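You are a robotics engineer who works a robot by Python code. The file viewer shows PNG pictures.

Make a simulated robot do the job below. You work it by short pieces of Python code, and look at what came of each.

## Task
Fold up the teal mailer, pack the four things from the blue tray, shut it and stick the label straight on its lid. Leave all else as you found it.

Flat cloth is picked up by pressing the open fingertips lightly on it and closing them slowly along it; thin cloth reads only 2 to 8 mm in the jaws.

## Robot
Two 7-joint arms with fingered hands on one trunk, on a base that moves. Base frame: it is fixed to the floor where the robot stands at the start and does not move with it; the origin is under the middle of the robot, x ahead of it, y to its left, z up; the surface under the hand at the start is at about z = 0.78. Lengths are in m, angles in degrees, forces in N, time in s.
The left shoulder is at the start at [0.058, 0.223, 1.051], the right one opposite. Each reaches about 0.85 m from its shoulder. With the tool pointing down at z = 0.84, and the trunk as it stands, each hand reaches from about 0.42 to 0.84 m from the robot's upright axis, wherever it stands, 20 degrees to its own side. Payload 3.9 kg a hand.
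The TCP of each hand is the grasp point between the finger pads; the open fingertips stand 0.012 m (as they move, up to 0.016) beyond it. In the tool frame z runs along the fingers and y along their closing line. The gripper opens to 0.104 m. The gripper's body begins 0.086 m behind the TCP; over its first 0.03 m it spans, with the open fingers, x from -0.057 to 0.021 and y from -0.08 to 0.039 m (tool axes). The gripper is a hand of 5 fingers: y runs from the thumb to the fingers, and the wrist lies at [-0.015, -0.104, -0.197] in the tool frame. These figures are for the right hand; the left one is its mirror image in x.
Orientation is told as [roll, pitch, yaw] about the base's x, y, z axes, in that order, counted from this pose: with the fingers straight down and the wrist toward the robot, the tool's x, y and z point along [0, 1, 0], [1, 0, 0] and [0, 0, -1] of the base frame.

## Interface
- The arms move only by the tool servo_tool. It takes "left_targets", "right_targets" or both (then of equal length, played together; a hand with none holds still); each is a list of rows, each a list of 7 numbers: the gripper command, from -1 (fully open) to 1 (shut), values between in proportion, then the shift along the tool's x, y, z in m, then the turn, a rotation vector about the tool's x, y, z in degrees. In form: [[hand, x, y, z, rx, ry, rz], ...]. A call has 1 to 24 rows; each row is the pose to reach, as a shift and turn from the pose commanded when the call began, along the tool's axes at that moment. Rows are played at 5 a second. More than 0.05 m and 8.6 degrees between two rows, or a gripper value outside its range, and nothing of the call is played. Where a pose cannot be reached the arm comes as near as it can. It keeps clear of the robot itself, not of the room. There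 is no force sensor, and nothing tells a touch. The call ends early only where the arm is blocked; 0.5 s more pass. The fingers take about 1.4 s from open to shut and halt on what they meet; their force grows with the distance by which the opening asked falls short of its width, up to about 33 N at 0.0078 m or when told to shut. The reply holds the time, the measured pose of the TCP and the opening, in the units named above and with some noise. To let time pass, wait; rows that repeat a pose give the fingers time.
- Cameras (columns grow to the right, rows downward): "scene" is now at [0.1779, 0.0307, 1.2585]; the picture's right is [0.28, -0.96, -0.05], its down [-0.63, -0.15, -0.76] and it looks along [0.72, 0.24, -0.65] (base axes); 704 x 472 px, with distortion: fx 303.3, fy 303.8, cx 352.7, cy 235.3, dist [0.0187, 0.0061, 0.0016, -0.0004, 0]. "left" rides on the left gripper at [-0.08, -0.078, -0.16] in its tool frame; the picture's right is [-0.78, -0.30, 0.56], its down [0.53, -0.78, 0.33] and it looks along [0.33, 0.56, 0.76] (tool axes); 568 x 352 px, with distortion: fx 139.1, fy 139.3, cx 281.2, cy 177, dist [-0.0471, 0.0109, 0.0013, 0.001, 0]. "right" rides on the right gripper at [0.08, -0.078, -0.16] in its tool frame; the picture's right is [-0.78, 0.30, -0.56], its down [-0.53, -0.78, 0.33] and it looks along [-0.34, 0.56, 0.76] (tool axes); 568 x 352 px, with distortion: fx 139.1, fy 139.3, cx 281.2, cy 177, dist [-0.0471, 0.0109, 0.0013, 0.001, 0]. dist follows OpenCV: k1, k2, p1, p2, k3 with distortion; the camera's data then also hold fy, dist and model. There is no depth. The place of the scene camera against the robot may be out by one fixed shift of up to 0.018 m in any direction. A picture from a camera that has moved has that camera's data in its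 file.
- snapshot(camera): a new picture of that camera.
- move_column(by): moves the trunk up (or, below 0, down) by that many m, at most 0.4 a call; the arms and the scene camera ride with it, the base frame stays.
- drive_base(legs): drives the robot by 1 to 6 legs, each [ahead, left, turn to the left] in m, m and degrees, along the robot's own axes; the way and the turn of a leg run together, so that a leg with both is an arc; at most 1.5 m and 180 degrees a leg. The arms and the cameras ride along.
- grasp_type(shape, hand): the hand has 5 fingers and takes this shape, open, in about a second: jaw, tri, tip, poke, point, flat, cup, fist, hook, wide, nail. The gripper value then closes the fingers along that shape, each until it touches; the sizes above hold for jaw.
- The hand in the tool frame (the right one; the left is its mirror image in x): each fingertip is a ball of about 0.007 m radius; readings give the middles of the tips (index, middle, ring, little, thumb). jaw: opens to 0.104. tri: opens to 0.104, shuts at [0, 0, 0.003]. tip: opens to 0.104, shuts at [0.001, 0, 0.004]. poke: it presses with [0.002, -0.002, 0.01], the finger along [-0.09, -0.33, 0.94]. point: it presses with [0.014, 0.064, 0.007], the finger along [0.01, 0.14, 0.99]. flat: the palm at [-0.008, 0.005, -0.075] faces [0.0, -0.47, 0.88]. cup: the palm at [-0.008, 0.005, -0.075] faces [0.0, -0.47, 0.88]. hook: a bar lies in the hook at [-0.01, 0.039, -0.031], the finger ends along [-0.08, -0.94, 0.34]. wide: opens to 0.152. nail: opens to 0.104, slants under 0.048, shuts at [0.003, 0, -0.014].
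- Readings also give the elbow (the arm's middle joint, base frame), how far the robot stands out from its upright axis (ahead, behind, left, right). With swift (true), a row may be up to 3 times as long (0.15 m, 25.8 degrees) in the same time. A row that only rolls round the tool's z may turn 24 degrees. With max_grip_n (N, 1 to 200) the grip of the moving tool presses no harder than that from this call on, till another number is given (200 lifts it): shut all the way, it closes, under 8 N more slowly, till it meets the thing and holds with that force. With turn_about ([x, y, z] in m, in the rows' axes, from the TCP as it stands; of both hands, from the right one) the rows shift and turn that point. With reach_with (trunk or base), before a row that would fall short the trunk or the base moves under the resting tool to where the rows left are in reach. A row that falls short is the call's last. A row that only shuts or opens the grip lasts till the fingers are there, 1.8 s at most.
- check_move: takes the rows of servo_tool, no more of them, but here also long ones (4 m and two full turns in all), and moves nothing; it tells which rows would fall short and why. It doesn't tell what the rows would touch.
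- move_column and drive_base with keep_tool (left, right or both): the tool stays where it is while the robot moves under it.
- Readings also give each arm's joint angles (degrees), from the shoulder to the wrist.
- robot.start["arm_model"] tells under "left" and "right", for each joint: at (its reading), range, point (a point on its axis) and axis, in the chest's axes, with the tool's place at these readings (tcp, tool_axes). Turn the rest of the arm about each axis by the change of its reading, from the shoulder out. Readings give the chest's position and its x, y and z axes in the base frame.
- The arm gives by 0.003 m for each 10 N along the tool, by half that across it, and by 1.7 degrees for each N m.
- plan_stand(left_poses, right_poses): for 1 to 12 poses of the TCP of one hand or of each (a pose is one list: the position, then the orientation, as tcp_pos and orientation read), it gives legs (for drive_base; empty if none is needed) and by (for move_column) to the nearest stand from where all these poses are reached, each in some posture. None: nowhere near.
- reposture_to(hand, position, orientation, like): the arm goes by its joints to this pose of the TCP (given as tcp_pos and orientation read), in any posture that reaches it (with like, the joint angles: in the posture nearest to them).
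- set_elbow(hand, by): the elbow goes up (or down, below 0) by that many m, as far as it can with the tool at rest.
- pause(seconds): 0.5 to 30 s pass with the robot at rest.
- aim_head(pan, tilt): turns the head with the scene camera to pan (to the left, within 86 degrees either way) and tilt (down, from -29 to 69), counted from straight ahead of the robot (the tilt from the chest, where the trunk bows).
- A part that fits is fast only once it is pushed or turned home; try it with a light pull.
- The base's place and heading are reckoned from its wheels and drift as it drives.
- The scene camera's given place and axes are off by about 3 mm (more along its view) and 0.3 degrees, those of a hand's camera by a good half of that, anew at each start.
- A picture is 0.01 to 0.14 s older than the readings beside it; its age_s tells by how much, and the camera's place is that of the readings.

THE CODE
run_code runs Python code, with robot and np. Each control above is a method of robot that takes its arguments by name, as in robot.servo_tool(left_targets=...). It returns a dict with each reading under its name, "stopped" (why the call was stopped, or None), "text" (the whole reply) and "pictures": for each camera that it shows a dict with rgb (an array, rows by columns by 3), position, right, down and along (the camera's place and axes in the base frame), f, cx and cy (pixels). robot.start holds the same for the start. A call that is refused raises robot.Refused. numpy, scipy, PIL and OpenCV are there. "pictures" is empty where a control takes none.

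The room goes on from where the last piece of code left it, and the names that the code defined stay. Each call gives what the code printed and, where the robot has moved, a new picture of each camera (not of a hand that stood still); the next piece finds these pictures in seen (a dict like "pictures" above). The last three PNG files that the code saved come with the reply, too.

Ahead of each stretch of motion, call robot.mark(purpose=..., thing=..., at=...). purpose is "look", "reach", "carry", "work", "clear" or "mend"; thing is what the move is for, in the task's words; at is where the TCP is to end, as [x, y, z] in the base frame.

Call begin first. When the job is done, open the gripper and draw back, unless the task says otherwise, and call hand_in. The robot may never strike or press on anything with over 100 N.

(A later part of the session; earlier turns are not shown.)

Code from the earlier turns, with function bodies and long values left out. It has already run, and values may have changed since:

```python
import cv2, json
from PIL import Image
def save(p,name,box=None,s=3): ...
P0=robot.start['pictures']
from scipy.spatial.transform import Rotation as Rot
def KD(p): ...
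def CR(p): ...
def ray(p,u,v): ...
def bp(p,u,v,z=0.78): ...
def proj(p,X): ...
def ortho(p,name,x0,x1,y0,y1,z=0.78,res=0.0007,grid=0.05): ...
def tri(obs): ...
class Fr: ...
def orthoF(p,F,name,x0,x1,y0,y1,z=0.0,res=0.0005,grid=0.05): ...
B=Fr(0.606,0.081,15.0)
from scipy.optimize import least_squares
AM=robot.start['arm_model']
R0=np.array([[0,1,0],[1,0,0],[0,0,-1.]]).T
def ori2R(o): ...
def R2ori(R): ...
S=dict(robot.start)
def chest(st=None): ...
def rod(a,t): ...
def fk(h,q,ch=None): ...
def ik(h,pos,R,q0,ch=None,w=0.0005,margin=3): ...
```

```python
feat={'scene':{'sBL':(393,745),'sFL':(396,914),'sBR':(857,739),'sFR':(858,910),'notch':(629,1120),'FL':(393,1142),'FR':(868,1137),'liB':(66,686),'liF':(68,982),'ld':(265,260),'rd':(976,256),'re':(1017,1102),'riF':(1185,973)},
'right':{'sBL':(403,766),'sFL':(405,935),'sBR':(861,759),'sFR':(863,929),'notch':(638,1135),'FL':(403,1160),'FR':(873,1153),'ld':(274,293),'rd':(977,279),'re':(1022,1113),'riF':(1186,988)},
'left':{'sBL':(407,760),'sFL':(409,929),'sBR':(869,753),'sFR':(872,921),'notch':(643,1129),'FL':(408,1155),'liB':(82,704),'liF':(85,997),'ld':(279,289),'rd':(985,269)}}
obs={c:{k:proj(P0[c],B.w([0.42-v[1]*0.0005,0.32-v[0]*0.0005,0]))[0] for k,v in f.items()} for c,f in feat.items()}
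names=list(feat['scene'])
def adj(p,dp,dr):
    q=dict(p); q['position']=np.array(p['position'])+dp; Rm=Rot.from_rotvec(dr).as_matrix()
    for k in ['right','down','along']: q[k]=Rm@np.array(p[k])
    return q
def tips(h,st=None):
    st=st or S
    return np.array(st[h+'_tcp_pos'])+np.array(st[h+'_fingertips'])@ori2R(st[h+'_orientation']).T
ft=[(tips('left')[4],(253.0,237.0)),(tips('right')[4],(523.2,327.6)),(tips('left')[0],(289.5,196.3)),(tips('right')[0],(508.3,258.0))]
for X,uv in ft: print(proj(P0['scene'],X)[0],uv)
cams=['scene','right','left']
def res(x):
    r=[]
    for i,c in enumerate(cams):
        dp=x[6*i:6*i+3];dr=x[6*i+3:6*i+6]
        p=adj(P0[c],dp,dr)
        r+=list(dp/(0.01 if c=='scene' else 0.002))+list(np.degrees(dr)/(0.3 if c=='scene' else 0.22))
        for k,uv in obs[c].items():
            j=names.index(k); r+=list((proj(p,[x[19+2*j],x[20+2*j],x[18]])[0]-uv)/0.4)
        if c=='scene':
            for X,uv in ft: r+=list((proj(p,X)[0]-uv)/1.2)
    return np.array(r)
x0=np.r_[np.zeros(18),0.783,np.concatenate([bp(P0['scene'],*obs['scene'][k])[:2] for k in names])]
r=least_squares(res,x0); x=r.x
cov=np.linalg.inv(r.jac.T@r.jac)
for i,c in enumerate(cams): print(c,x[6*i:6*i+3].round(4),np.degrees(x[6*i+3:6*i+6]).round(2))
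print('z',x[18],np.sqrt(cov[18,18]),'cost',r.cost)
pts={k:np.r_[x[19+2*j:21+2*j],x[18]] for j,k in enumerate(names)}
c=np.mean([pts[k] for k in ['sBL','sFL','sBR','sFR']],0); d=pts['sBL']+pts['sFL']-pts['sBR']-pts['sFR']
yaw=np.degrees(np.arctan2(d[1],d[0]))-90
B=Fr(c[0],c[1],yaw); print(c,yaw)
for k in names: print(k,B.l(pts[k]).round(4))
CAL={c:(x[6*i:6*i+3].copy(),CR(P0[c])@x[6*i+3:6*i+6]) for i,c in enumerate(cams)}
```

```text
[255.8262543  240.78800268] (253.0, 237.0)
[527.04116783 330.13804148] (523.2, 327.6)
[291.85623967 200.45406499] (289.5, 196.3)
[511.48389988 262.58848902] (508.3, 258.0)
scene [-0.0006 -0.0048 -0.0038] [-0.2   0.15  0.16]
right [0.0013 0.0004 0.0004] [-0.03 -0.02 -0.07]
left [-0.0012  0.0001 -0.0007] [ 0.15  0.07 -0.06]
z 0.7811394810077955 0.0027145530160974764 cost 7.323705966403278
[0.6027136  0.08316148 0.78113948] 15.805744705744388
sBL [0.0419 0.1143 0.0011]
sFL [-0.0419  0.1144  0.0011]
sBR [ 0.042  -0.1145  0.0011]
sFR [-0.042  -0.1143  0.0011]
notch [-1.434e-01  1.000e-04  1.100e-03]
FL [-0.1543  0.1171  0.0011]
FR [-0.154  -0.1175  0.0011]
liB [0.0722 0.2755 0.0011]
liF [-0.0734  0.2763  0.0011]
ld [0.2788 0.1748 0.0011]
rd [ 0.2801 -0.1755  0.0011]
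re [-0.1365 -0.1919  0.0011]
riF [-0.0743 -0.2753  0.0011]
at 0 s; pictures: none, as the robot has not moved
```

```python
from scipy.spatial.transform import Slerp
def cal(p,c):
    dp,dr=CAL[c]
    if c=='scene': return adj(p,dp,CR(p).T@dr)
    return adj(p,np.zeros(3),CR(p).T@dr)
def TR(yaw,tilt=0,roll=0,F=None):
    return ori2R([roll,-tilt,yaw+(F.yaw if F else 0)])
CMD={h:[np.array(S[h+'_tcp_pos']),ori2R([0,0,0.0]),-1.0] for h in ['left','right']}
PIC={c:cal(P0[c],c) for c in cams}
LOG=[]
def upd(r):
    for k,v in r.items():
        if k!='pictures': S[k]=v
    for c,p in r.get('pictures',{}).items(): PIC[c]=cal(p,c)
    return r
def snap(*cs):
    for c in cs:
        r=robot.snapshot(camera=c)
        for cc,p in r['pictures'].items(): PIC[cc]=cal(p,cc)
def status(hs=('left','right')):
    for h in hs:
        p=np.array(S[h+'_tcp_pos']); R=ori2R(S[h+'_orientation'])
        print(h,'B',B.l(p).round(4),'ori',S[h+'_orientation'],'err',((p-CMD[h][0])*1000).round(1),'%.1f deg'%np.degrees(Rot.from_matrix(R@CMD[h][1].T).magnitude()),'w',S[h+'_width'],S[h+'_shape'],'q',S[h+'_joint angles'])
    print('t',S['time'],'stopped',S['stopped'],'chest',S['chest position'])
def resync(h):
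    CMD[h][0]=np.array(S[h+'_tcp_pos']); CMD[h][1]=ori2R(S[h+'_orientation'])
def path(h,wps,v=0.035,w=7.0,smooth=True,start=None,n=None,ease=True):
    """wps: list of (pos,R,grip[,v]); gives list of (pos,R,grip) rows"""
    st=start or CMD[h]
    P=[np.array(st[0])];Rs=[st[1]];G=[st[2]];T=[0.]
    for wp in wps:
        p=np.array(wp[0],float) if wp[0] is not None else P[-1]; R=wp[1] if wp[1] is not None else Rs[-1]; g=wp[2] if len(wp)>2 and wp[2] is not None else G[-1]
        vv=wp[3] if len(wp)>3 else v
        d=max(np.linalg.norm(p-P[-1])/vv,np.degrees(Rot.from_matrix(R@Rs[-1].T).magnitude())/w,abs(g-G[-1])/0.35,1e-3)
        P.append(p);Rs.append(R);G.append(g);T.append(T[-1]+d)
    P=np.array(P);T=np.array(T);tot=T[-1]
    N=n or int(np.ceil(tot+(1.0 if ease and tot>2 else 0)))
    if ease and N>=4:
        sp=np.ones(N); sp[0]=0.55; sp[-1]=0.45; ts=np.cumsum(sp)/sp.sum()*tot
    else: ts=np.arange(1,N+1)/N*tot
    ts=np.minimum(ts,tot)
    sl=Slerp(T,Rot.from_matrix(np.array(Rs)))
    return [(np.array([np.interp(t,T,P[:,i]) for i in range(3)]),sl(t).as_matrix(),float(np.interp(t,T,G))) for t in ts]
def torows(h,seq):
    p0,Rc,_=CMD[h]
    return [[float(np.clip(g,-1,1))]+(Rc.T@(p-p0)).tolist()+Rot.from_matrix(Rc.T@R).as_rotvec(degrees=True).tolist() for p,R,g in seq]
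def play(left=None,right=None,**kw):
    seqs={h:list(s) for h,s in (('left',left),('right',right)) if s}
    N=max(len(s) for s in seqs.values())
    for s in seqs.values(): s+= [s[-1]]*(N-len(s))
    k=int(np.ceil(N/24)); m=int(np.ceil(N/k))
    for i in range(0,N,m):
        a={h+'_targets':torows(h,s[i:i+m]) for h,s in seqs.items()}
        r=upd(robot.servo_tool(**a,**kw)); LOG.append(r['text'])
        for h,s in seqs.items(): CMD[h]=list(s[min(i+m,N)-1])
        if r['stopped']:
            print('STOPPED',r['text']); return r
    return r
def check(left=None,right=None):
    a={}
    for h,s in (('left',left),('right',right)):
        if s:
            idx=np.unique(np.linspace(0,len(s)-1,min(24,len(s))).round().astype(int)); a[h+'_targets']=torows(h,[s[i] for i in idx])
    if len(a)==2:
        N=max(len(v) for v in a.values())
        for v in a.values(): v+=[v[-1]]*(N-len(v))
    r=robot.check_move(**a); print(r['text']); return r
def chest_at(x,y,hd,dz=0):
    cp,cR=chest(robot.start); Rz=Rot.from_euler('z',hd,degrees=True).as_matrix()
    return Rz@cp+np.array([x,y,dz]),Rz@cR
QN={'left':[45,25,-10,90,40,-70,20],'right':[45,25,-10,90,40,-70,20]}
TH={'left':np.array([0,-0.0585,0.002]),'right':np.array([0,-0.0585,0.002])}
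def at(pt,R,off): return np.array(pt)-R@np.array(off)
tests={'R hold45':('right',B.w([0.01,-0.05,0.012]),TR(45,0,0,B)),
'R hold90':('right',B.w([0.01,-0.05,0.012]),TR(90,0,0,B)),
'L front':('left',at(B.w([-0.16,0.09,-0.03]),TR(-20,40,0,B),TH['left']),TR(-20,40,0,B)),
'L side':('left',at(B.w([-0.05,0.28,0.01]),TR(-60,40,0,B),TH['left']),TR(-60,40,0,B)),
'L ear':('left',at(B.w([0.12,0.2,0.01]),TR(-70,30,0,B),TH['left']),TR(-70,30,0,B)),
'R ear':('right',at(B.w([0.12,-0.2,0.01]),TR(70,30,0,B),TH['left']),TR(70,30,0,B)),
'R side':('right',at(B.w([0,-0.28,0.01]),TR(90,40,0,B),TH['left']),TR(90,40,0,B)),
'R top':('right',B.w([0,-0.1,0.15]),TR(90,0,0,B)),
'L top':('left',B.w([0,0.1,0.15]),TR(-90,0,0,B)),
'R lid':('right',B.w([0.15,-0.05,0.2]),TR(20,30,0,B))}
for d in [0.56,0.5]:
  for dz in [0,0.08]:
    o=B.w([-d,0,0]); ch=chest_at(o[0],o[1],B.yaw,dz); print('d',d,'dz',dz,o.round(3))
    for k,(h,p,R) in tests.items():
        q,e,ea,pp=ik(h,p,R,QN[h],ch); print('  ',k,q.round(0),round(e,3),round(ea,1),'elbow',B.l(pp[3]).round(2),'wrist',B.l(pp[5]).round(2))
```

```text
d 0.56 dz 0 [ 0.064 -0.069  0.78 ]
   R hold45 [ 56.  15. -34.  93.  43. -85.  -3.] 0.0 0.0 elbow [-0.26 -0.3   0.06] wrist [-0.05 -0.13  0.21]
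   R hold90 [ 63.  10. -29.  71.  65. -96. -54.] 0.0 0.0 elbow [-0.23 -0.27  0.09] wrist [ 0.03 -0.15  0.21]
   L front [ -0.  14. -23. 137.  -5. -46.  13.] 0.0 0.0 elbow [-0.54  0.3  -0.05] wrist [-0.31  0.16  0.09]
   L side [ 29.  27.  12.  95.  92. -79. -57.] 0.0 0.0 elbow [-0.39  0.38  0.  ] wrist [-0.12  0.43  0.13]
   L ear [ 71.  11.  -0.  38.  71. -83. -77.] 0.0 0.0 elbow [-0.21  0.29  0.13] wrist [0.09 0.34 0.16]
   R ear [ 71.  11.   0.  37.  71. -84. -78.] 0.0 0.0 elbow [-0.21 -0.29  0.13] wrist [ 0.09 -0.34  0.16]
   R side [  57.   22.    7.   54.   91. -111.  -80.] 0.0 0.0 elbow [-0.27 -0.35  0.08] wrist [ 0.01 -0.44  0.13]
   R top [  75.   13.  -22.   75.   72. -111.  -46.] 0.0 0.0 elbow [-0.2  -0.29  0.15] wrist [ 0.02 -0.2   0.35]
   L top [  75.   13.  -23.   75.   72. -111.  -46.] 0.0 0.0 elbow [-0.2   0.29  0.15] wrist [0.02 0.2  0.35]
   R lid [ 69.   8. -28.  85.  22. -68.  14.] 0.0 0.0 elbow [-0.21 -0.26  0.12] wrist [-0.02 -0.13  0.32]
d 0.56 dz 0.08 [ 0.064 -0.069  0.78 ]
   R hold45 [ 48.  15. -36.  89.  40. -75.  -8.] 0.0 0.0 elbow [-0.29 -0.3   0.11] wrist [-0.05 -0.13  0.21]
   R hold90 [ 57.   9. -30.  66.  62. -89. -62.] 0.0 0.0 elbow [-0.25 -0.26  0.14] wrist [ 0.03 -0.15  0.21]
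   L front [ -9.   9. -19. 125.  -1. -28.   4.] 0.0 0.0 elbow [-0.58  0.27  0.04] wrist [-0.31  0.16  0.09]
   L side [ 25.  21.  14.  87.  89. -80. -70.] 0.0 0.0 elbow [-0.4   0.35  0.06] wrist [-0.12  0.43  0.13]
   L ear [ 73.  10.   6.  17.  67. -78. -95.] 0.0 0.0 elbow [-0.2   0.28  0.23] wrist [0.09 0.34 0.16]
   R ear [ 73.  10.   6.  17.  67. -78. -95.] 0.0 0.0 elbow [-0.2  -0.28  0.23] wrist [ 0.09 -0.34  0.16]
   R side [  55.   20.    7.   42.   85. -109.  -94.] 0.0 0.0 elbow [-0.27 -0.34  0.15] wrist [ 0.01 -0.44  0.13]
   R top [  66.   15.  -25.   77.   70. -104.  -51.] 0.0 0.0 elbow [-0.23 -0.3   0.19] wrist [ 0.02 -0.2   0.35]
   L top [  66.   15.  -25.   77.   70. -104.  -51.] 0.0 0.0 elbow [-0.23  0.3   0.19] wrist [0.02 0.2  0.35]
   R lid [ 60.   9. -28.  86.  19. -60.  13.] 0.0 0.0 elbow [-0.24 -0.26  0.16] wrist [-0.02 -0.13  0.32]
d 0.5 dz 0 [ 0.122 -0.053  0.78 ]
   R hold45 [ 50.  19. -35. 108.  43. -89.   4.] 0.0 0.0 elbow [-0.23 -0.32  0.04] wrist [-0.05 -0.13  0.21]
   R hold90 [ 56.  15. -31.  89.  68. -97. -44.] 0.0 0.0 elbow [-0.2  -0.3   0.06] wrist [ 0.03 -0.15  0.21]
   L front [-16.  10. -22. 141.  -8. -35.   7.] 0.013 2.3 elbow [-0.56  0.27 -0.03] wrist [-0.3   0.16  0.07]
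   L side [ 21.  21.  23. 107.  89. -87. -53.] 0.0 0.0 elbow [-0.36  0.35 -0.02] wrist [-0.12  0.43  0.13]
   L ear [ 56.  16.  -4.  65.  77. -84. -64.] 0.0 0.0 elbow [-0.2   0.31  0.07] wrist [0.09 0.34 0.16]
   R ear [ 56.  18.  -7.  65.  81. -82. -63.] 0.0 0.0 elbow [-0.2  -0.32  0.07] wrist [ 0.09 -0.34  0.16]
   R side [  44.   24.   10.   74.   98. -110.  -70.] 0.0 0.0 elbow [-0.26 -0.36  0.03] wrist [ 0.02 -0.44  0.13]
   R top [  69.   18.  -23.   93.   78. -112.  -35.] 0.0 0.0 elbow [-0.16 -0.31  0.13] wrist [ 0.02 -0.2   0.35]
   L top [  69.   17.  -23.   93.   78. -112.  -35.] 0.0 0.0 elbow [-0.16  0.31  0.13] wrist [0.02 0.2  0.35]
   R lid [ 64.  11. -28. 101.  21. -77.  19.] 0.0 0.0 elbow [-0.17 -0.28  0.1 ] wrist [-0.02 -0.13  0.32]
d 0.5 dz 0.08 [ 0.122 -0.053  0.78 ]
   R hold45 [ 42.  20. -38. 103.  38. -78.  -0.] 0.0 0.0 elbow [-0.26 -0.32  0.1 ] wrist [-0.05 -0.13  0.21]
   R hold90 [ 49.  15. -33.  85.  65. -89. -52.] 0.0 0.0 elbow [-0.22 -0.3   0.12] wrist [ 0.03 -0.15  0.21]
   L front [-21.   8. -19. 131.  -2. -23.  -1.] 0.0 0.0 elbow [-0.59  0.26  0.06] wrist [-0.31  0.16  0.09]
   L side [ 14.  21.  19.  99.  92. -80. -67.] 0.0 0.0 elbow [-0.4   0.35  0.05] wrist [-0.12  0.43  0.13]
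   L ear [ 52.  18. -10.  57.  83. -77. -75.] 0.0 0.0 elbow [-0.22  0.32  0.13] wrist [0.09 0.34 0.16]
   R ear [ 52.  17.  -9.  57.  83. -78. -75.] 0.0 0.0 elbow [-0.21 -0.32  0.13] wrist [ 0.09 -0.34  0.16]
   R side [  40.   27.    1.   65.  101. -104.  -85.] 0.0 0.0 elbow [-0.28 -0.37  0.11] wrist [ 0.01 -0.44  0.13]
   R top [  59.   20.  -25.   94.   75. -105.  -41.] 0.0 0.0 elbow [-0.19 -0.33  0.16] wrist [ 0.02 -0.2   0.35]
   L top [  59.   20.  -25.   94.   74. -105.  -41.] 0.0 0.0 elbow [-0.19  0.33  0.16] wrist [0.02 0.2  0.35]
   R lid [ 53.  12. -29. 101.  16. -68.  18.] 0.0 0.0 elbow [-0.21 -0.28  0.13] wrist [-0.02 -0.13  0.32]
at 0 s; pictures: none, as the robot has not moved
```

```python
robot.mark(purpose='reach',thing='teal mailer',at=[0.533,0.361,1.057])
upd(robot.move_column(by=0.10)); print(S['text'])
upd(robot.drive_base(legs=[[0.095,-0.074,15.7]])); print(S['text'])
for h in ['left','right']: resync(h)
```

```text
time: 1.8
left_tcp_pos: [0.5283, 0.286, 1.0545]
left_orientation: [0.0, 0.1, 0.0]
left_width: 0.1039
left_shape: jaw
left_fingertips: [[-0.0062, 0.0588, 0.0037], [0.0102, 0.0589, 0.004], [0.0279, 0.0596, -0.0001], [0.0429, 0.0571, -0.019], [-0.0002, -0.0584, 0.0019]]
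left_joint angles: [58.9, 35.4, -17.8, 105.0, 41.2, -109.7, 24.4]
left_elbow: [0.2601, 0.409, 1.0238]
right_tcp_pos: [0.4889, -0.097, 1.0252]
right_orientation: [0.0, 0.1, -0.1]
right_width: 0.1035
right_shape: jaw
right_fingertips: [[0.0057, 0.057, 0.0026], [-0.0104, 0.0594, 0.004], [-0.028, 0.0584, -0.0004], [-0.0424, 0.0571, -0.0188], [0.0, -0.0583, 0.0011]]
right_joint angles: [65.1, 21.4, -42.3, 113.7, 35.7, -115.0, 52.7]
right_elbow: [0.3047, -0.3309, 1.026]
trunk travel left (down, up): [-0.275, 0.116]
robot x, y, heading: [-0.0013, 0.002, 0.1]
stands out: [0.604, 0.381, 0.485, 0.403]
chest position: [-0.0125, -0.0004, 1.1598]
chest axes: [[0.9986, 0.0, -0.0529], [0.0, 1.0, -0.0007], [0.0529, 0.0007, 0.9986]]
head pan, tilt: [16.4, 31.2]
time: 3.8
left_tcp_pos: [0.5347, 0.3565, 1.0578]
left_orientation: [0.0, 0.0, 15.6]
left_width: 0.1039
left_shape: jaw
left_fingertips: [[-0.0062, 0.0588, 0.0037], [0.0102, 0.0589, 0.004], [0.0279, 0.0596, -0.0001], [0.0429, 0.0571, -0.019], [-0.0002, -0.0584, 0.0019]]
left_joint angles: [59.0, 35.4, -17.7, 105.1, 41.3, -109.8, 24.4]
left_elbow: [0.2467, 0.4037, 1.0226]
right_tcp_pos: [0.5998, -0.0236, 1.026]
right_orientation: [-0.1, 0.0, 15.5]
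right_width: 0.1035
right_shape: jaw
right_fingertips: [[0.0057, 0.057, 0.0026], [-0.0104, 0.0594, 0.004], [-0.028, 0.0584, -0.0004], [-0.0424, 0.0571, -0.0188], [0.0, -0.0583, 0.0011]]
right_joint angles: [65.1, 21.4, -42.3, 113.8, 35.8, -115.1, 52.8]
right_elbow: [0.4872, -0.297, 1.0278]
trunk travel left (down, up): [-0.274, 0.117]
robot x, y, heading: [0.106, -0.0635, 15.5]
stands out: [0.603, 0.381, 0.486, 0.403]
chest position: [0.0923, -0.0628, 1.1584]
chest axes: [[0.9623, 0.2668, -0.0523], [-0.2672, 0.9636, -0.0008], [0.0502, 0.0147, 0.9986]]
head pan, tilt: [16.4, 31.2]
at 4 s; pictures: scene, right, left
```

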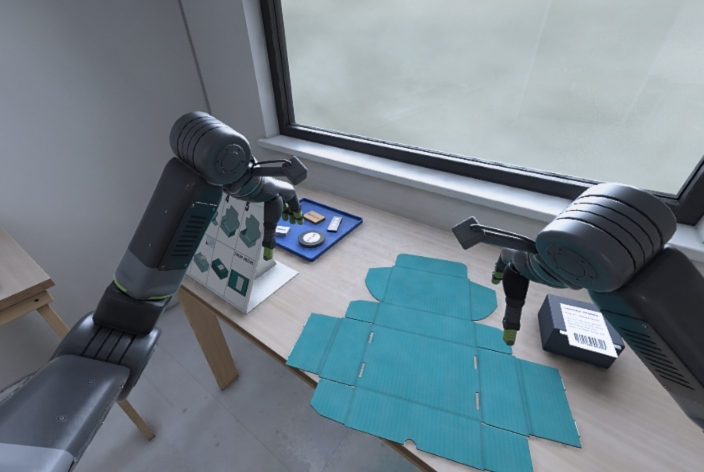

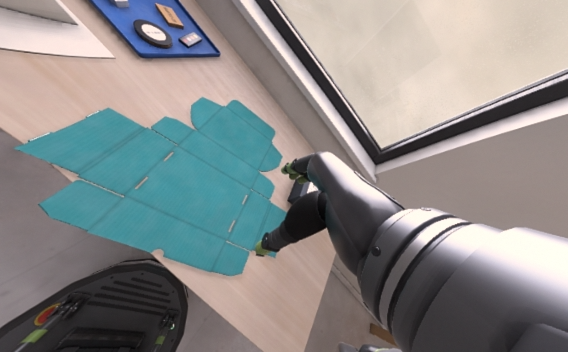

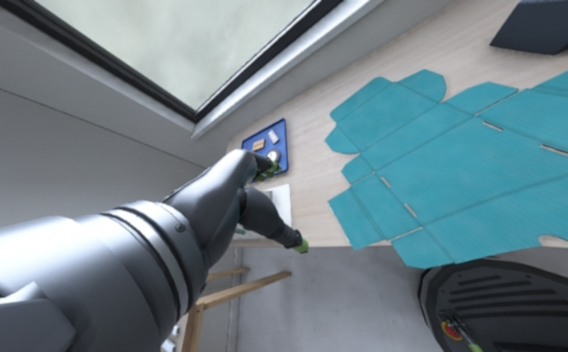

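```python
P1=dict(PIC)
orthoF(PIC['scene'],B,'a.png',-0.2,0.42,-0.4,0.32,z=0.002,res=0.0006)
save(PIC['scene'],'b.png',(175,185,375,325),7)
orthoF(PIC['right'],B,'c.png',-0.2,0.42,-0.4,0.32,z=0.002,res=0.0006)
```

```text
at 4 s; pictures: a.png, b.png, c.png
```

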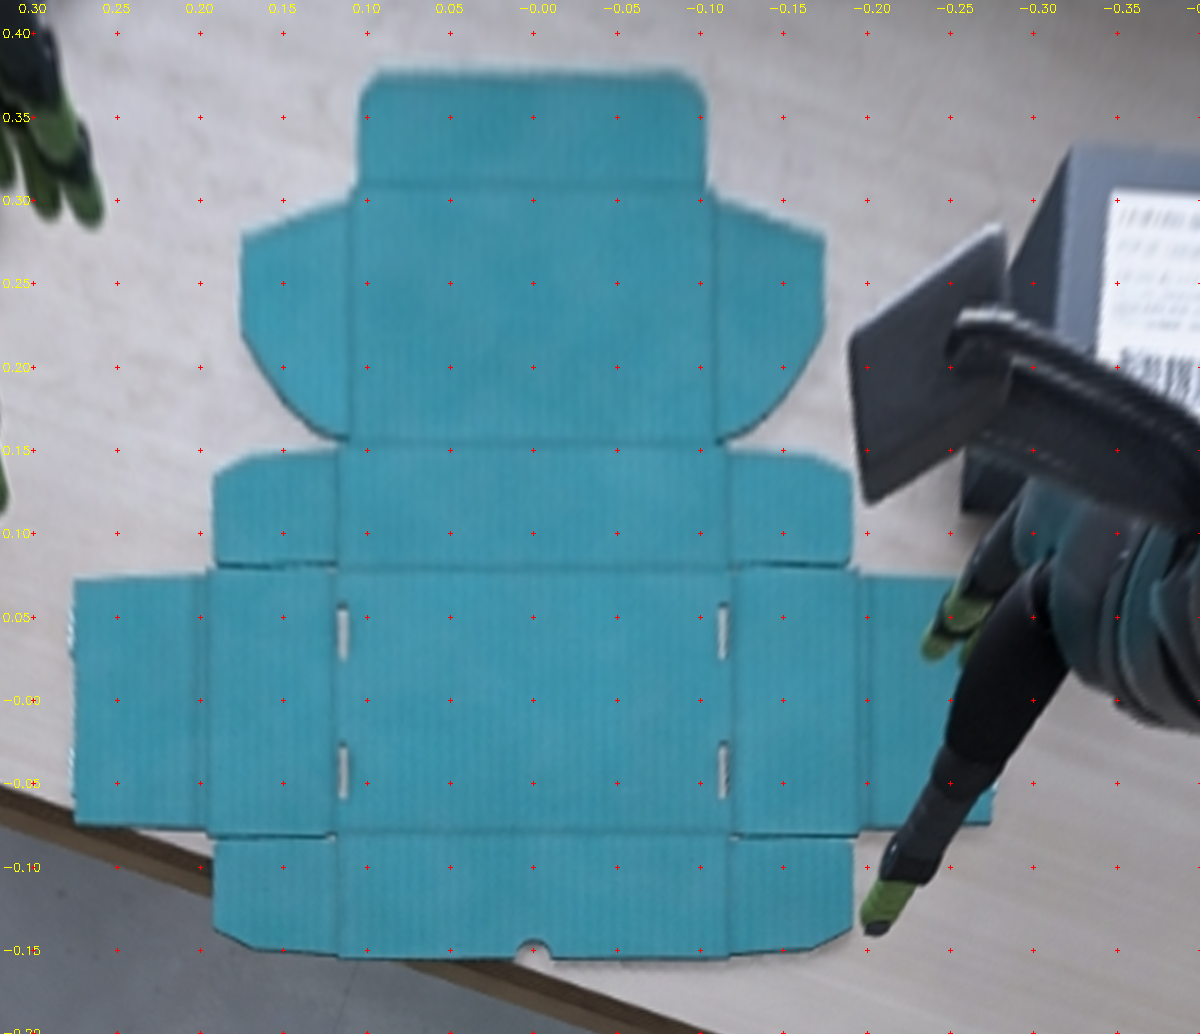

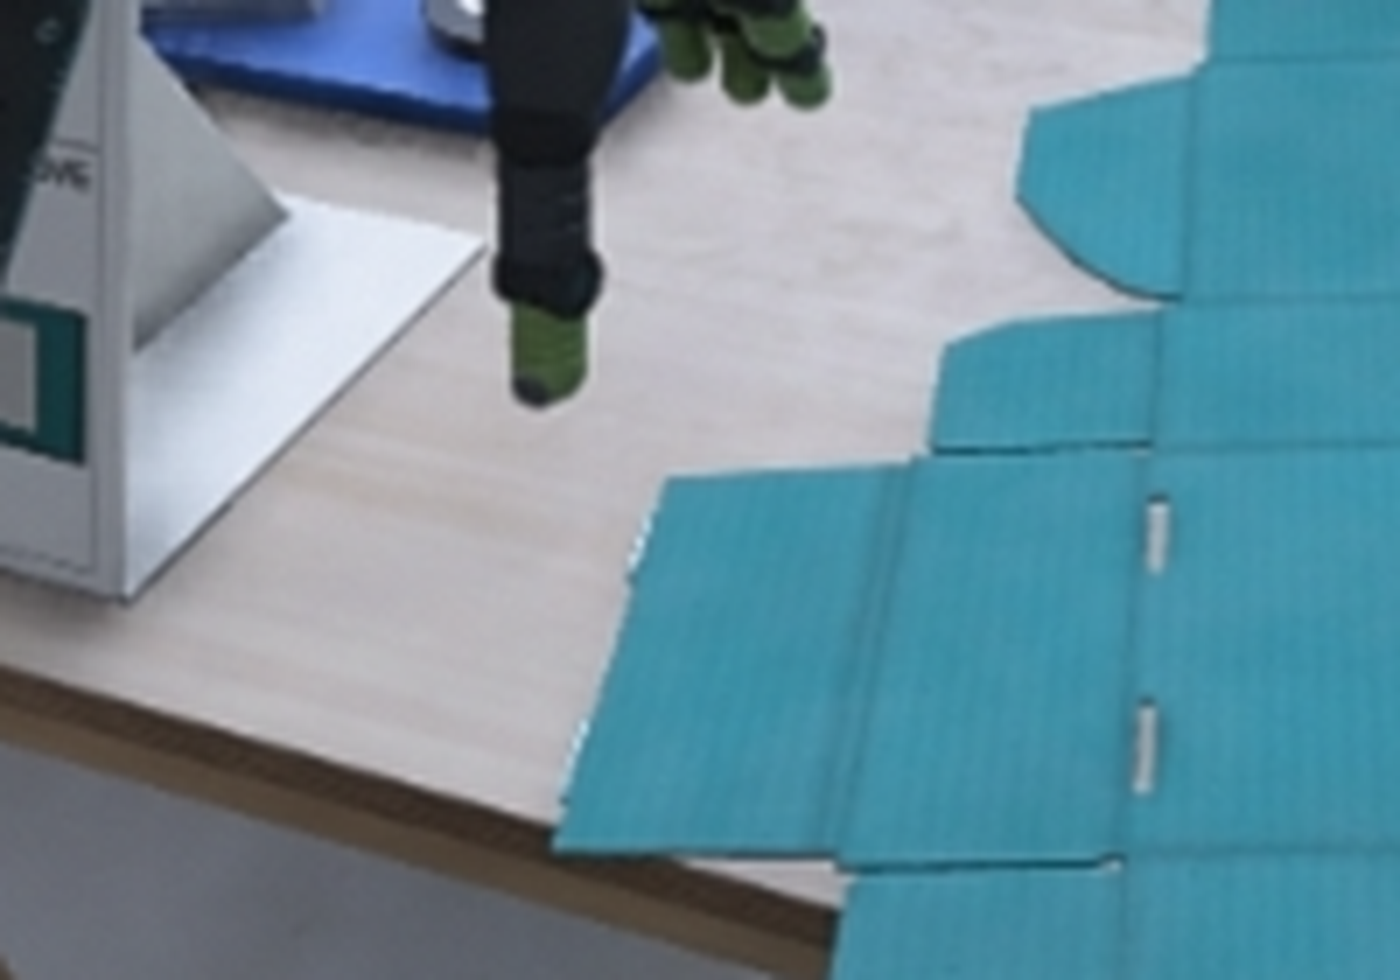

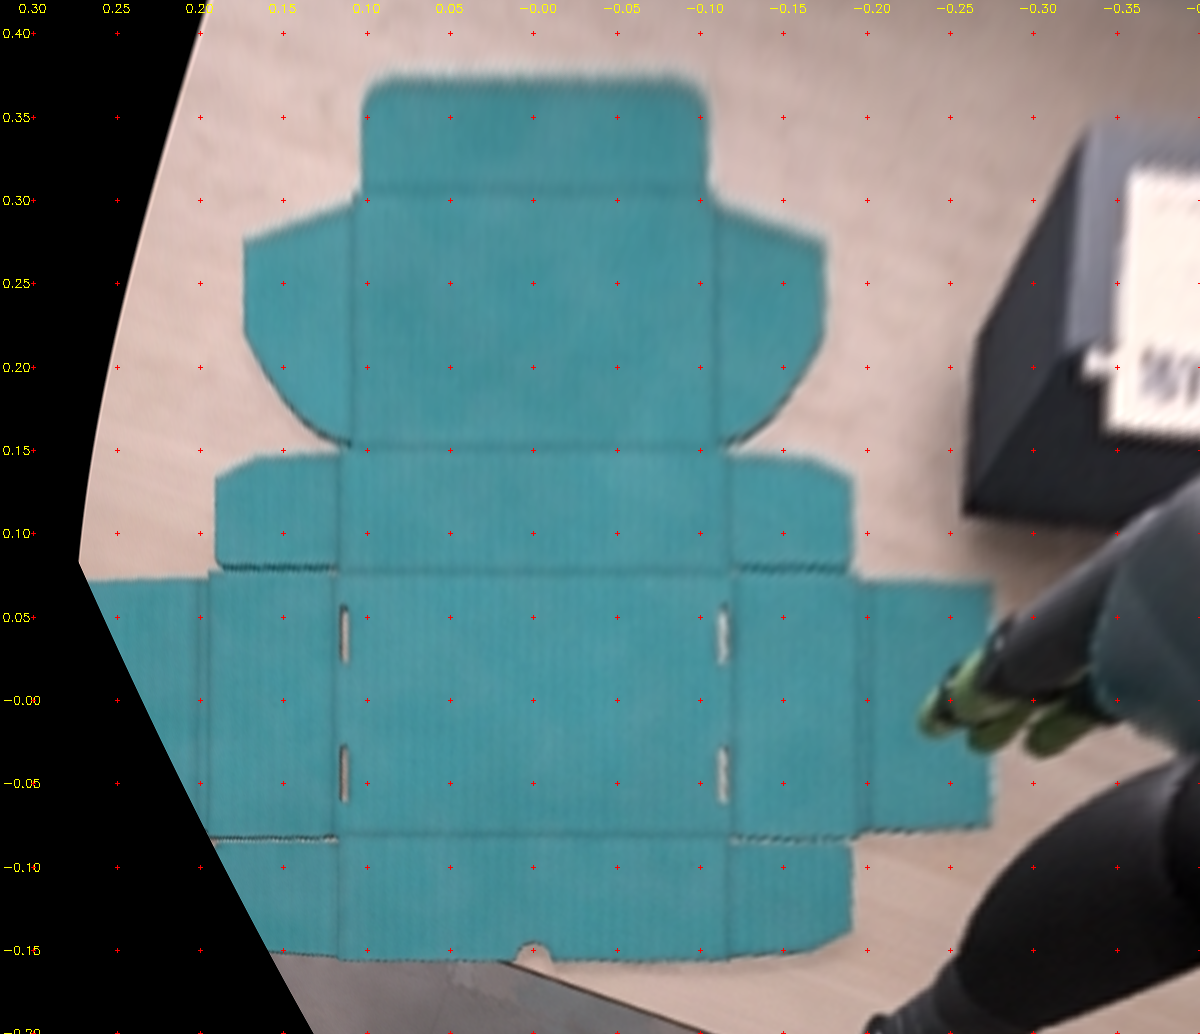

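```python
def see():
    for c,p in seen.items(): PIC[c]=cal(p,c)
see()
P1=dict(PIC)
orthoF(PIC['scene'],B,'a.png',-0.2,0.42,-0.42,0.32,z=0.002,res=0.0007)
save(PIC['scene'],'b.png',(175,185,375,325),6)
orthoF(PIC['right'],B,'c.png',-0.2,0.42,-0.42,0.32,z=0.002,res=0.0007)
```

```text
at 4 s; pictures: a.png, b.png, c.png
```

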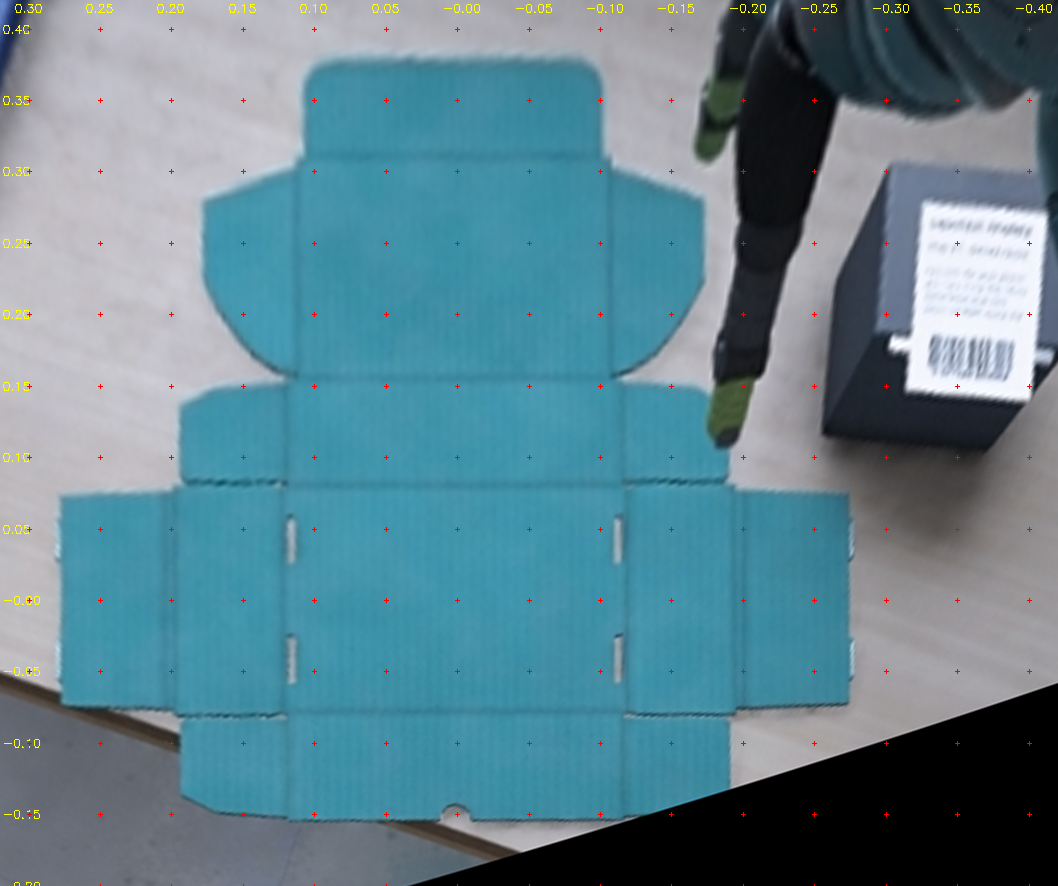

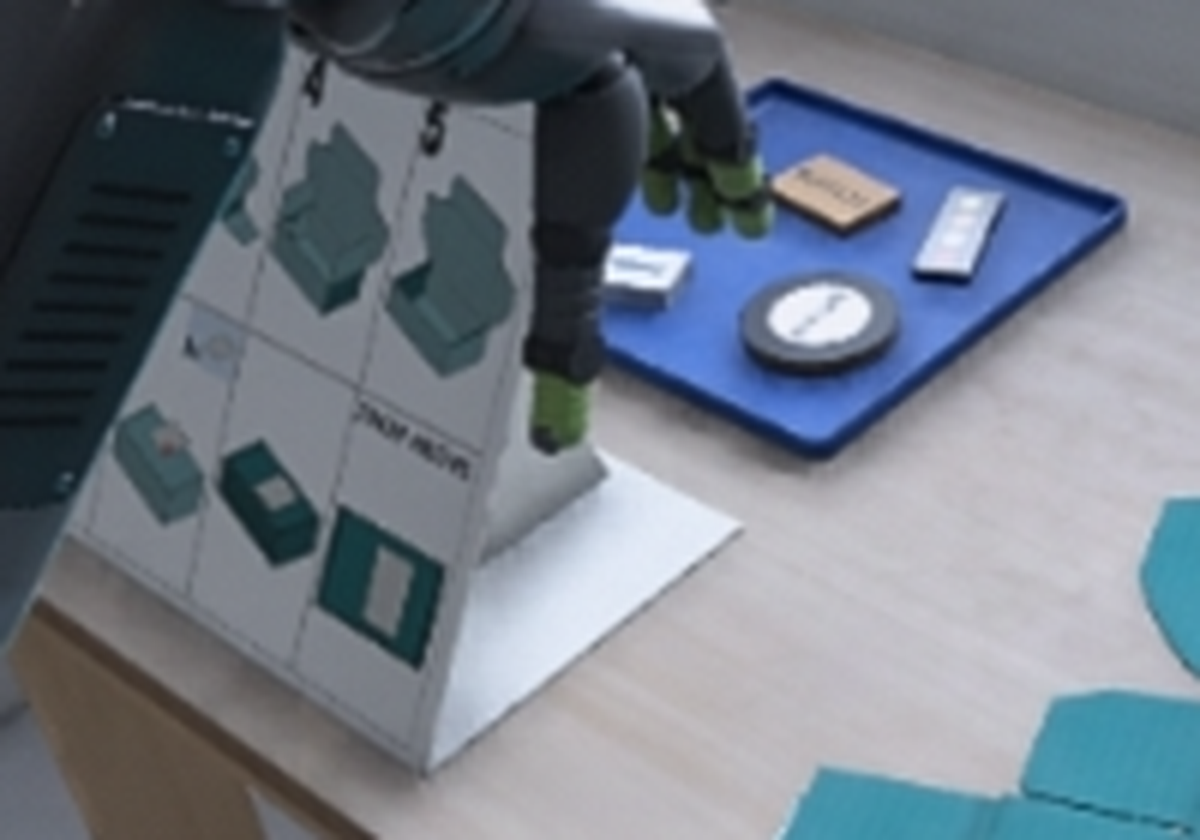

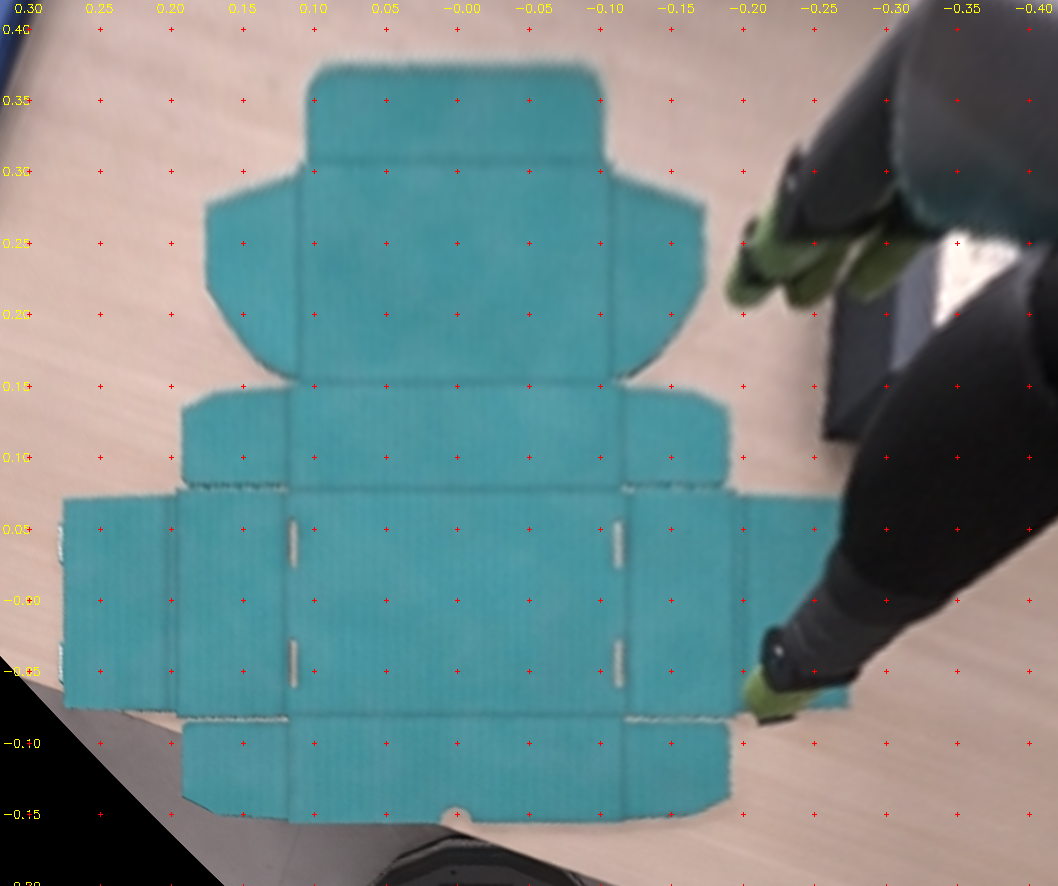

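```python
RLf=TR(-20,40,0,B); RRh=TR(45,0,0,B)
pL=at(B.w([-0.185,0.095,-0.018]),RLf,TH['left'])
pR=B.w([0.025,-0.04,0.035])
sl=path('left',[(B.w([-0.10,0.19,0.13]),TR(-12,24,0,B),-1),(pL+np.array([0,0,0.03]),RLf,-1),(pL,RLf,-1)])
sr=path('right',[(pR,RRh,0.0)],n=len(sl))
check(sl,sr); print(len(sl))
```

```text
every row is in reach
left fingertips at the last pose, as now bent (base frame): [[0.488, 0.111, 0.836], [0.491, 0.128, 0.836], [0.491, 0.145, 0.84], [0.477, 0.161, 0.852], [0.399, 0.124, 0.762]]
right fingertips at the last pose, as now bent (base frame): [[0.66, 0.104, 0.814], [0.675, 0.096, 0.813], [0.69, 0.088, 0.817], [0.702, 0.079, 0.836], [0.608, -0.001, 0.815]]
12
at 4 s; pictures: scene
```

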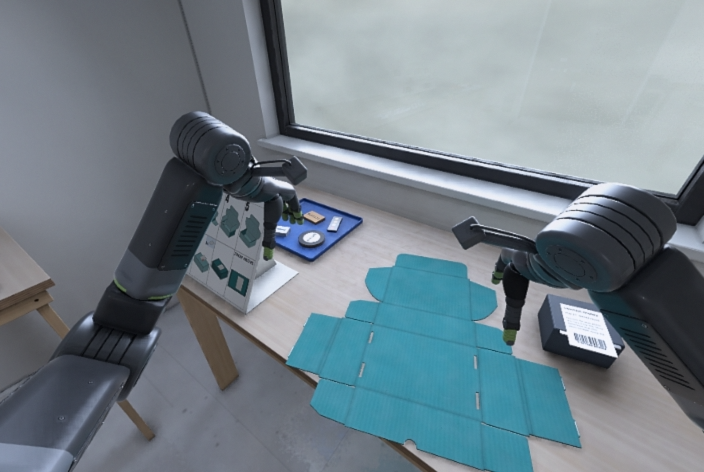

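```python
robot.mark(purpose='reach',thing='teal mailer (front wall and base)',at=pL.tolist())
play(sl,sr); status()
print(S['right_fingertips'],S['left_elbow'],S['right_elbow'])
snap('scene'); P2=dict(PIC)
save(PIC['scene'],'a.png',(130,140,280,330),6)
```

```text
left B [-0.1432  0.0771  0.0211] ori [0.2, -39.9, -4.5] err [ 1.7 -2.7 -0. ] 0.3 deg w 0.1039 jaw q [-15.2, 24.9, -30.5, 126.2, -31.6, -27.7, 43.4]
right B [ 0.0237 -0.0399  0.0384] ori [0.0, 0.0, 60.7] err [-1.3 -0.3  3.4] 0.1 deg w 0.0525 jaw q [53.9, 23.3, -57.0, 86.5, 50.5, -63.4, 4.5]
t 7.3 stopped None chest [0.0898, -0.0642, 1.1603]
[[0.0062, 0.0329, 0.0039], [-0.0103, 0.0331, 0.0041], [-0.027, 0.0338, 0.0001], [-0.0415, 0.0347, -0.0121], [0.0003, -0.0339, 0.0022]] [-0.0419, 0.2681, 0.8676] [0.4546, -0.3137, 0.9745]
at 7 s; pictures: scene, right, left, a.png
```

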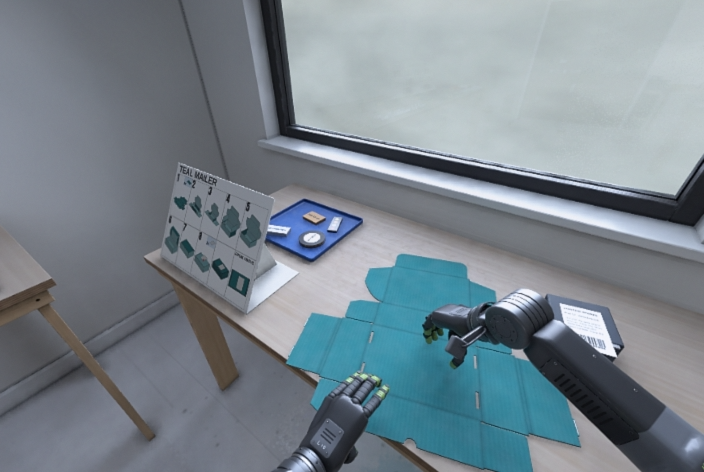

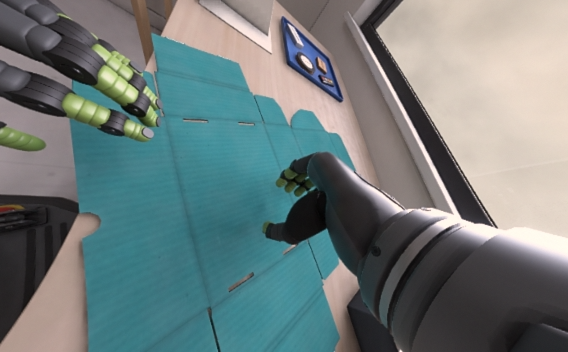

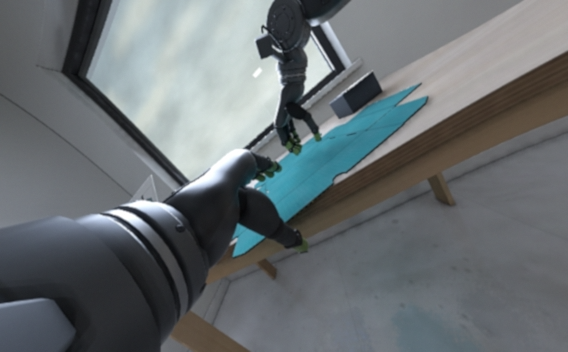

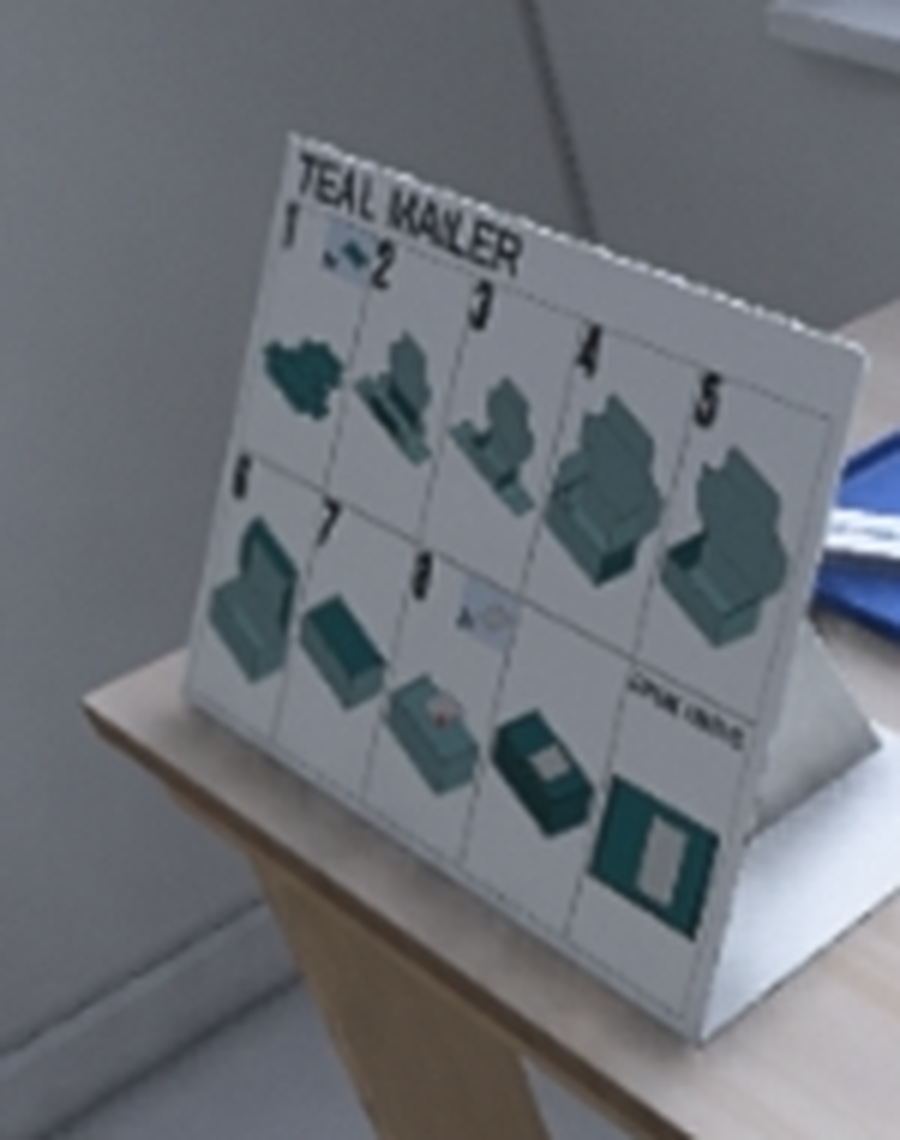

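```python
def avg(c,n=6):
    acc=[];rs=[]
    for i in range(n):
        r=robot.snapshot(camera=c); acc.append(r['pictures'][c]['rgb'].astype(float)); rs.append(r)
    p=dict(rs[-1]['pictures'][c]); p['rgb']=np.mean(acc,0).round().astype(np.uint8)
    for k in ['position','right','down','along']: p[k]=np.mean([r['pictures'][c][k] for r in rs],0)
    PIC[c]=cal(p,c); return rs
rs=avg('scene',6)
for r in rs: print(r['time'],r['left_tcp_pos'],r['right_tcp_pos'],r['pictures']['scene']['position'])
src=np.float32([[130+292/6,140+133/6],[130+862/6,140+345/6],[130+695/6,140+1043/6],[130+185/6,140+697/6]])-0.5
H=cv2.getPerspectiveTransform(src,np.float32([[0,0],[1300,0],[1300,900],[0,900]]))
Image.fromarray(cv2.warpPerspective(PIC['scene']['rgb'],H,(1300,900),flags=cv2.INTER_LANCZOS4)).save('a.png')
avg('right',4); save(PIC['right'],'b.png',(0,20,200,170),6)
avg('left',4); save(PIC['left'],'c.png',(220,60,440,270),5)
```

```text
Traceback (most recent call last):
  File "code12", line 10, in <module>
    for r in rs: print(r['time'],r['left_tcp_pos'],r['right_tcp_pos'],r['pictures']['scene']['position'])
                       ~^^^^^^^^
KeyError: 'time'
at 7 s; pictures: none, as the robot has not moved
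```

```python
print(rs[0].keys(),rs[0]['text'])
for r in rs: print(r['pictures']['scene']['position'])
src=np.float32([[130+292/6,140+133/6],[130+862/6,140+345/6],[130+695/6,140+1043/6],[130+185/6,140+697/6]])-0.5
H=cv2.getPerspectiveTransform(src,np.float32([[0,0],[1300,0],[1300,900],[0,900]]))
Image.fromarray(cv2.warpPerspective(PIC['scene']['rgb'],H,(1300,900),flags=cv2.INTER_LANCZOS4)).save('a.png')
rs=avg('right',4); save(PIC['right'],'b.png',(0,20,200,170),6)
for r in rs: print(r['pictures']['right']['position'])
avg('left',4); save(PIC['left'],'c.png',(220,60,440,270),5)
```

```text
dict_keys(['stopped', 'text', 'taken', 'pictures']) taken
[2.0920e-01 2.0000e-04 1.3787e+00]
[2.0920e-01 2.0000e-04 1.3787e+00]
[2.0920e-01 2.0000e-04 1.3787e+00]
[2.0920e-01 2.0000e-04 1.3787e+00]
[2.0920e-01 2.0000e-04 1.3787e+00]
[2.0920e-01 2.0000e-04 1.3787e+00]
[0.5281 0.0218 0.9781]
[0.5281 0.0218 0.9781]
[0.5281 0.0218 0.9781]
[0.5281 0.0218 0.9781]
at 7 s; pictures: a.png, b.png, c.png
```

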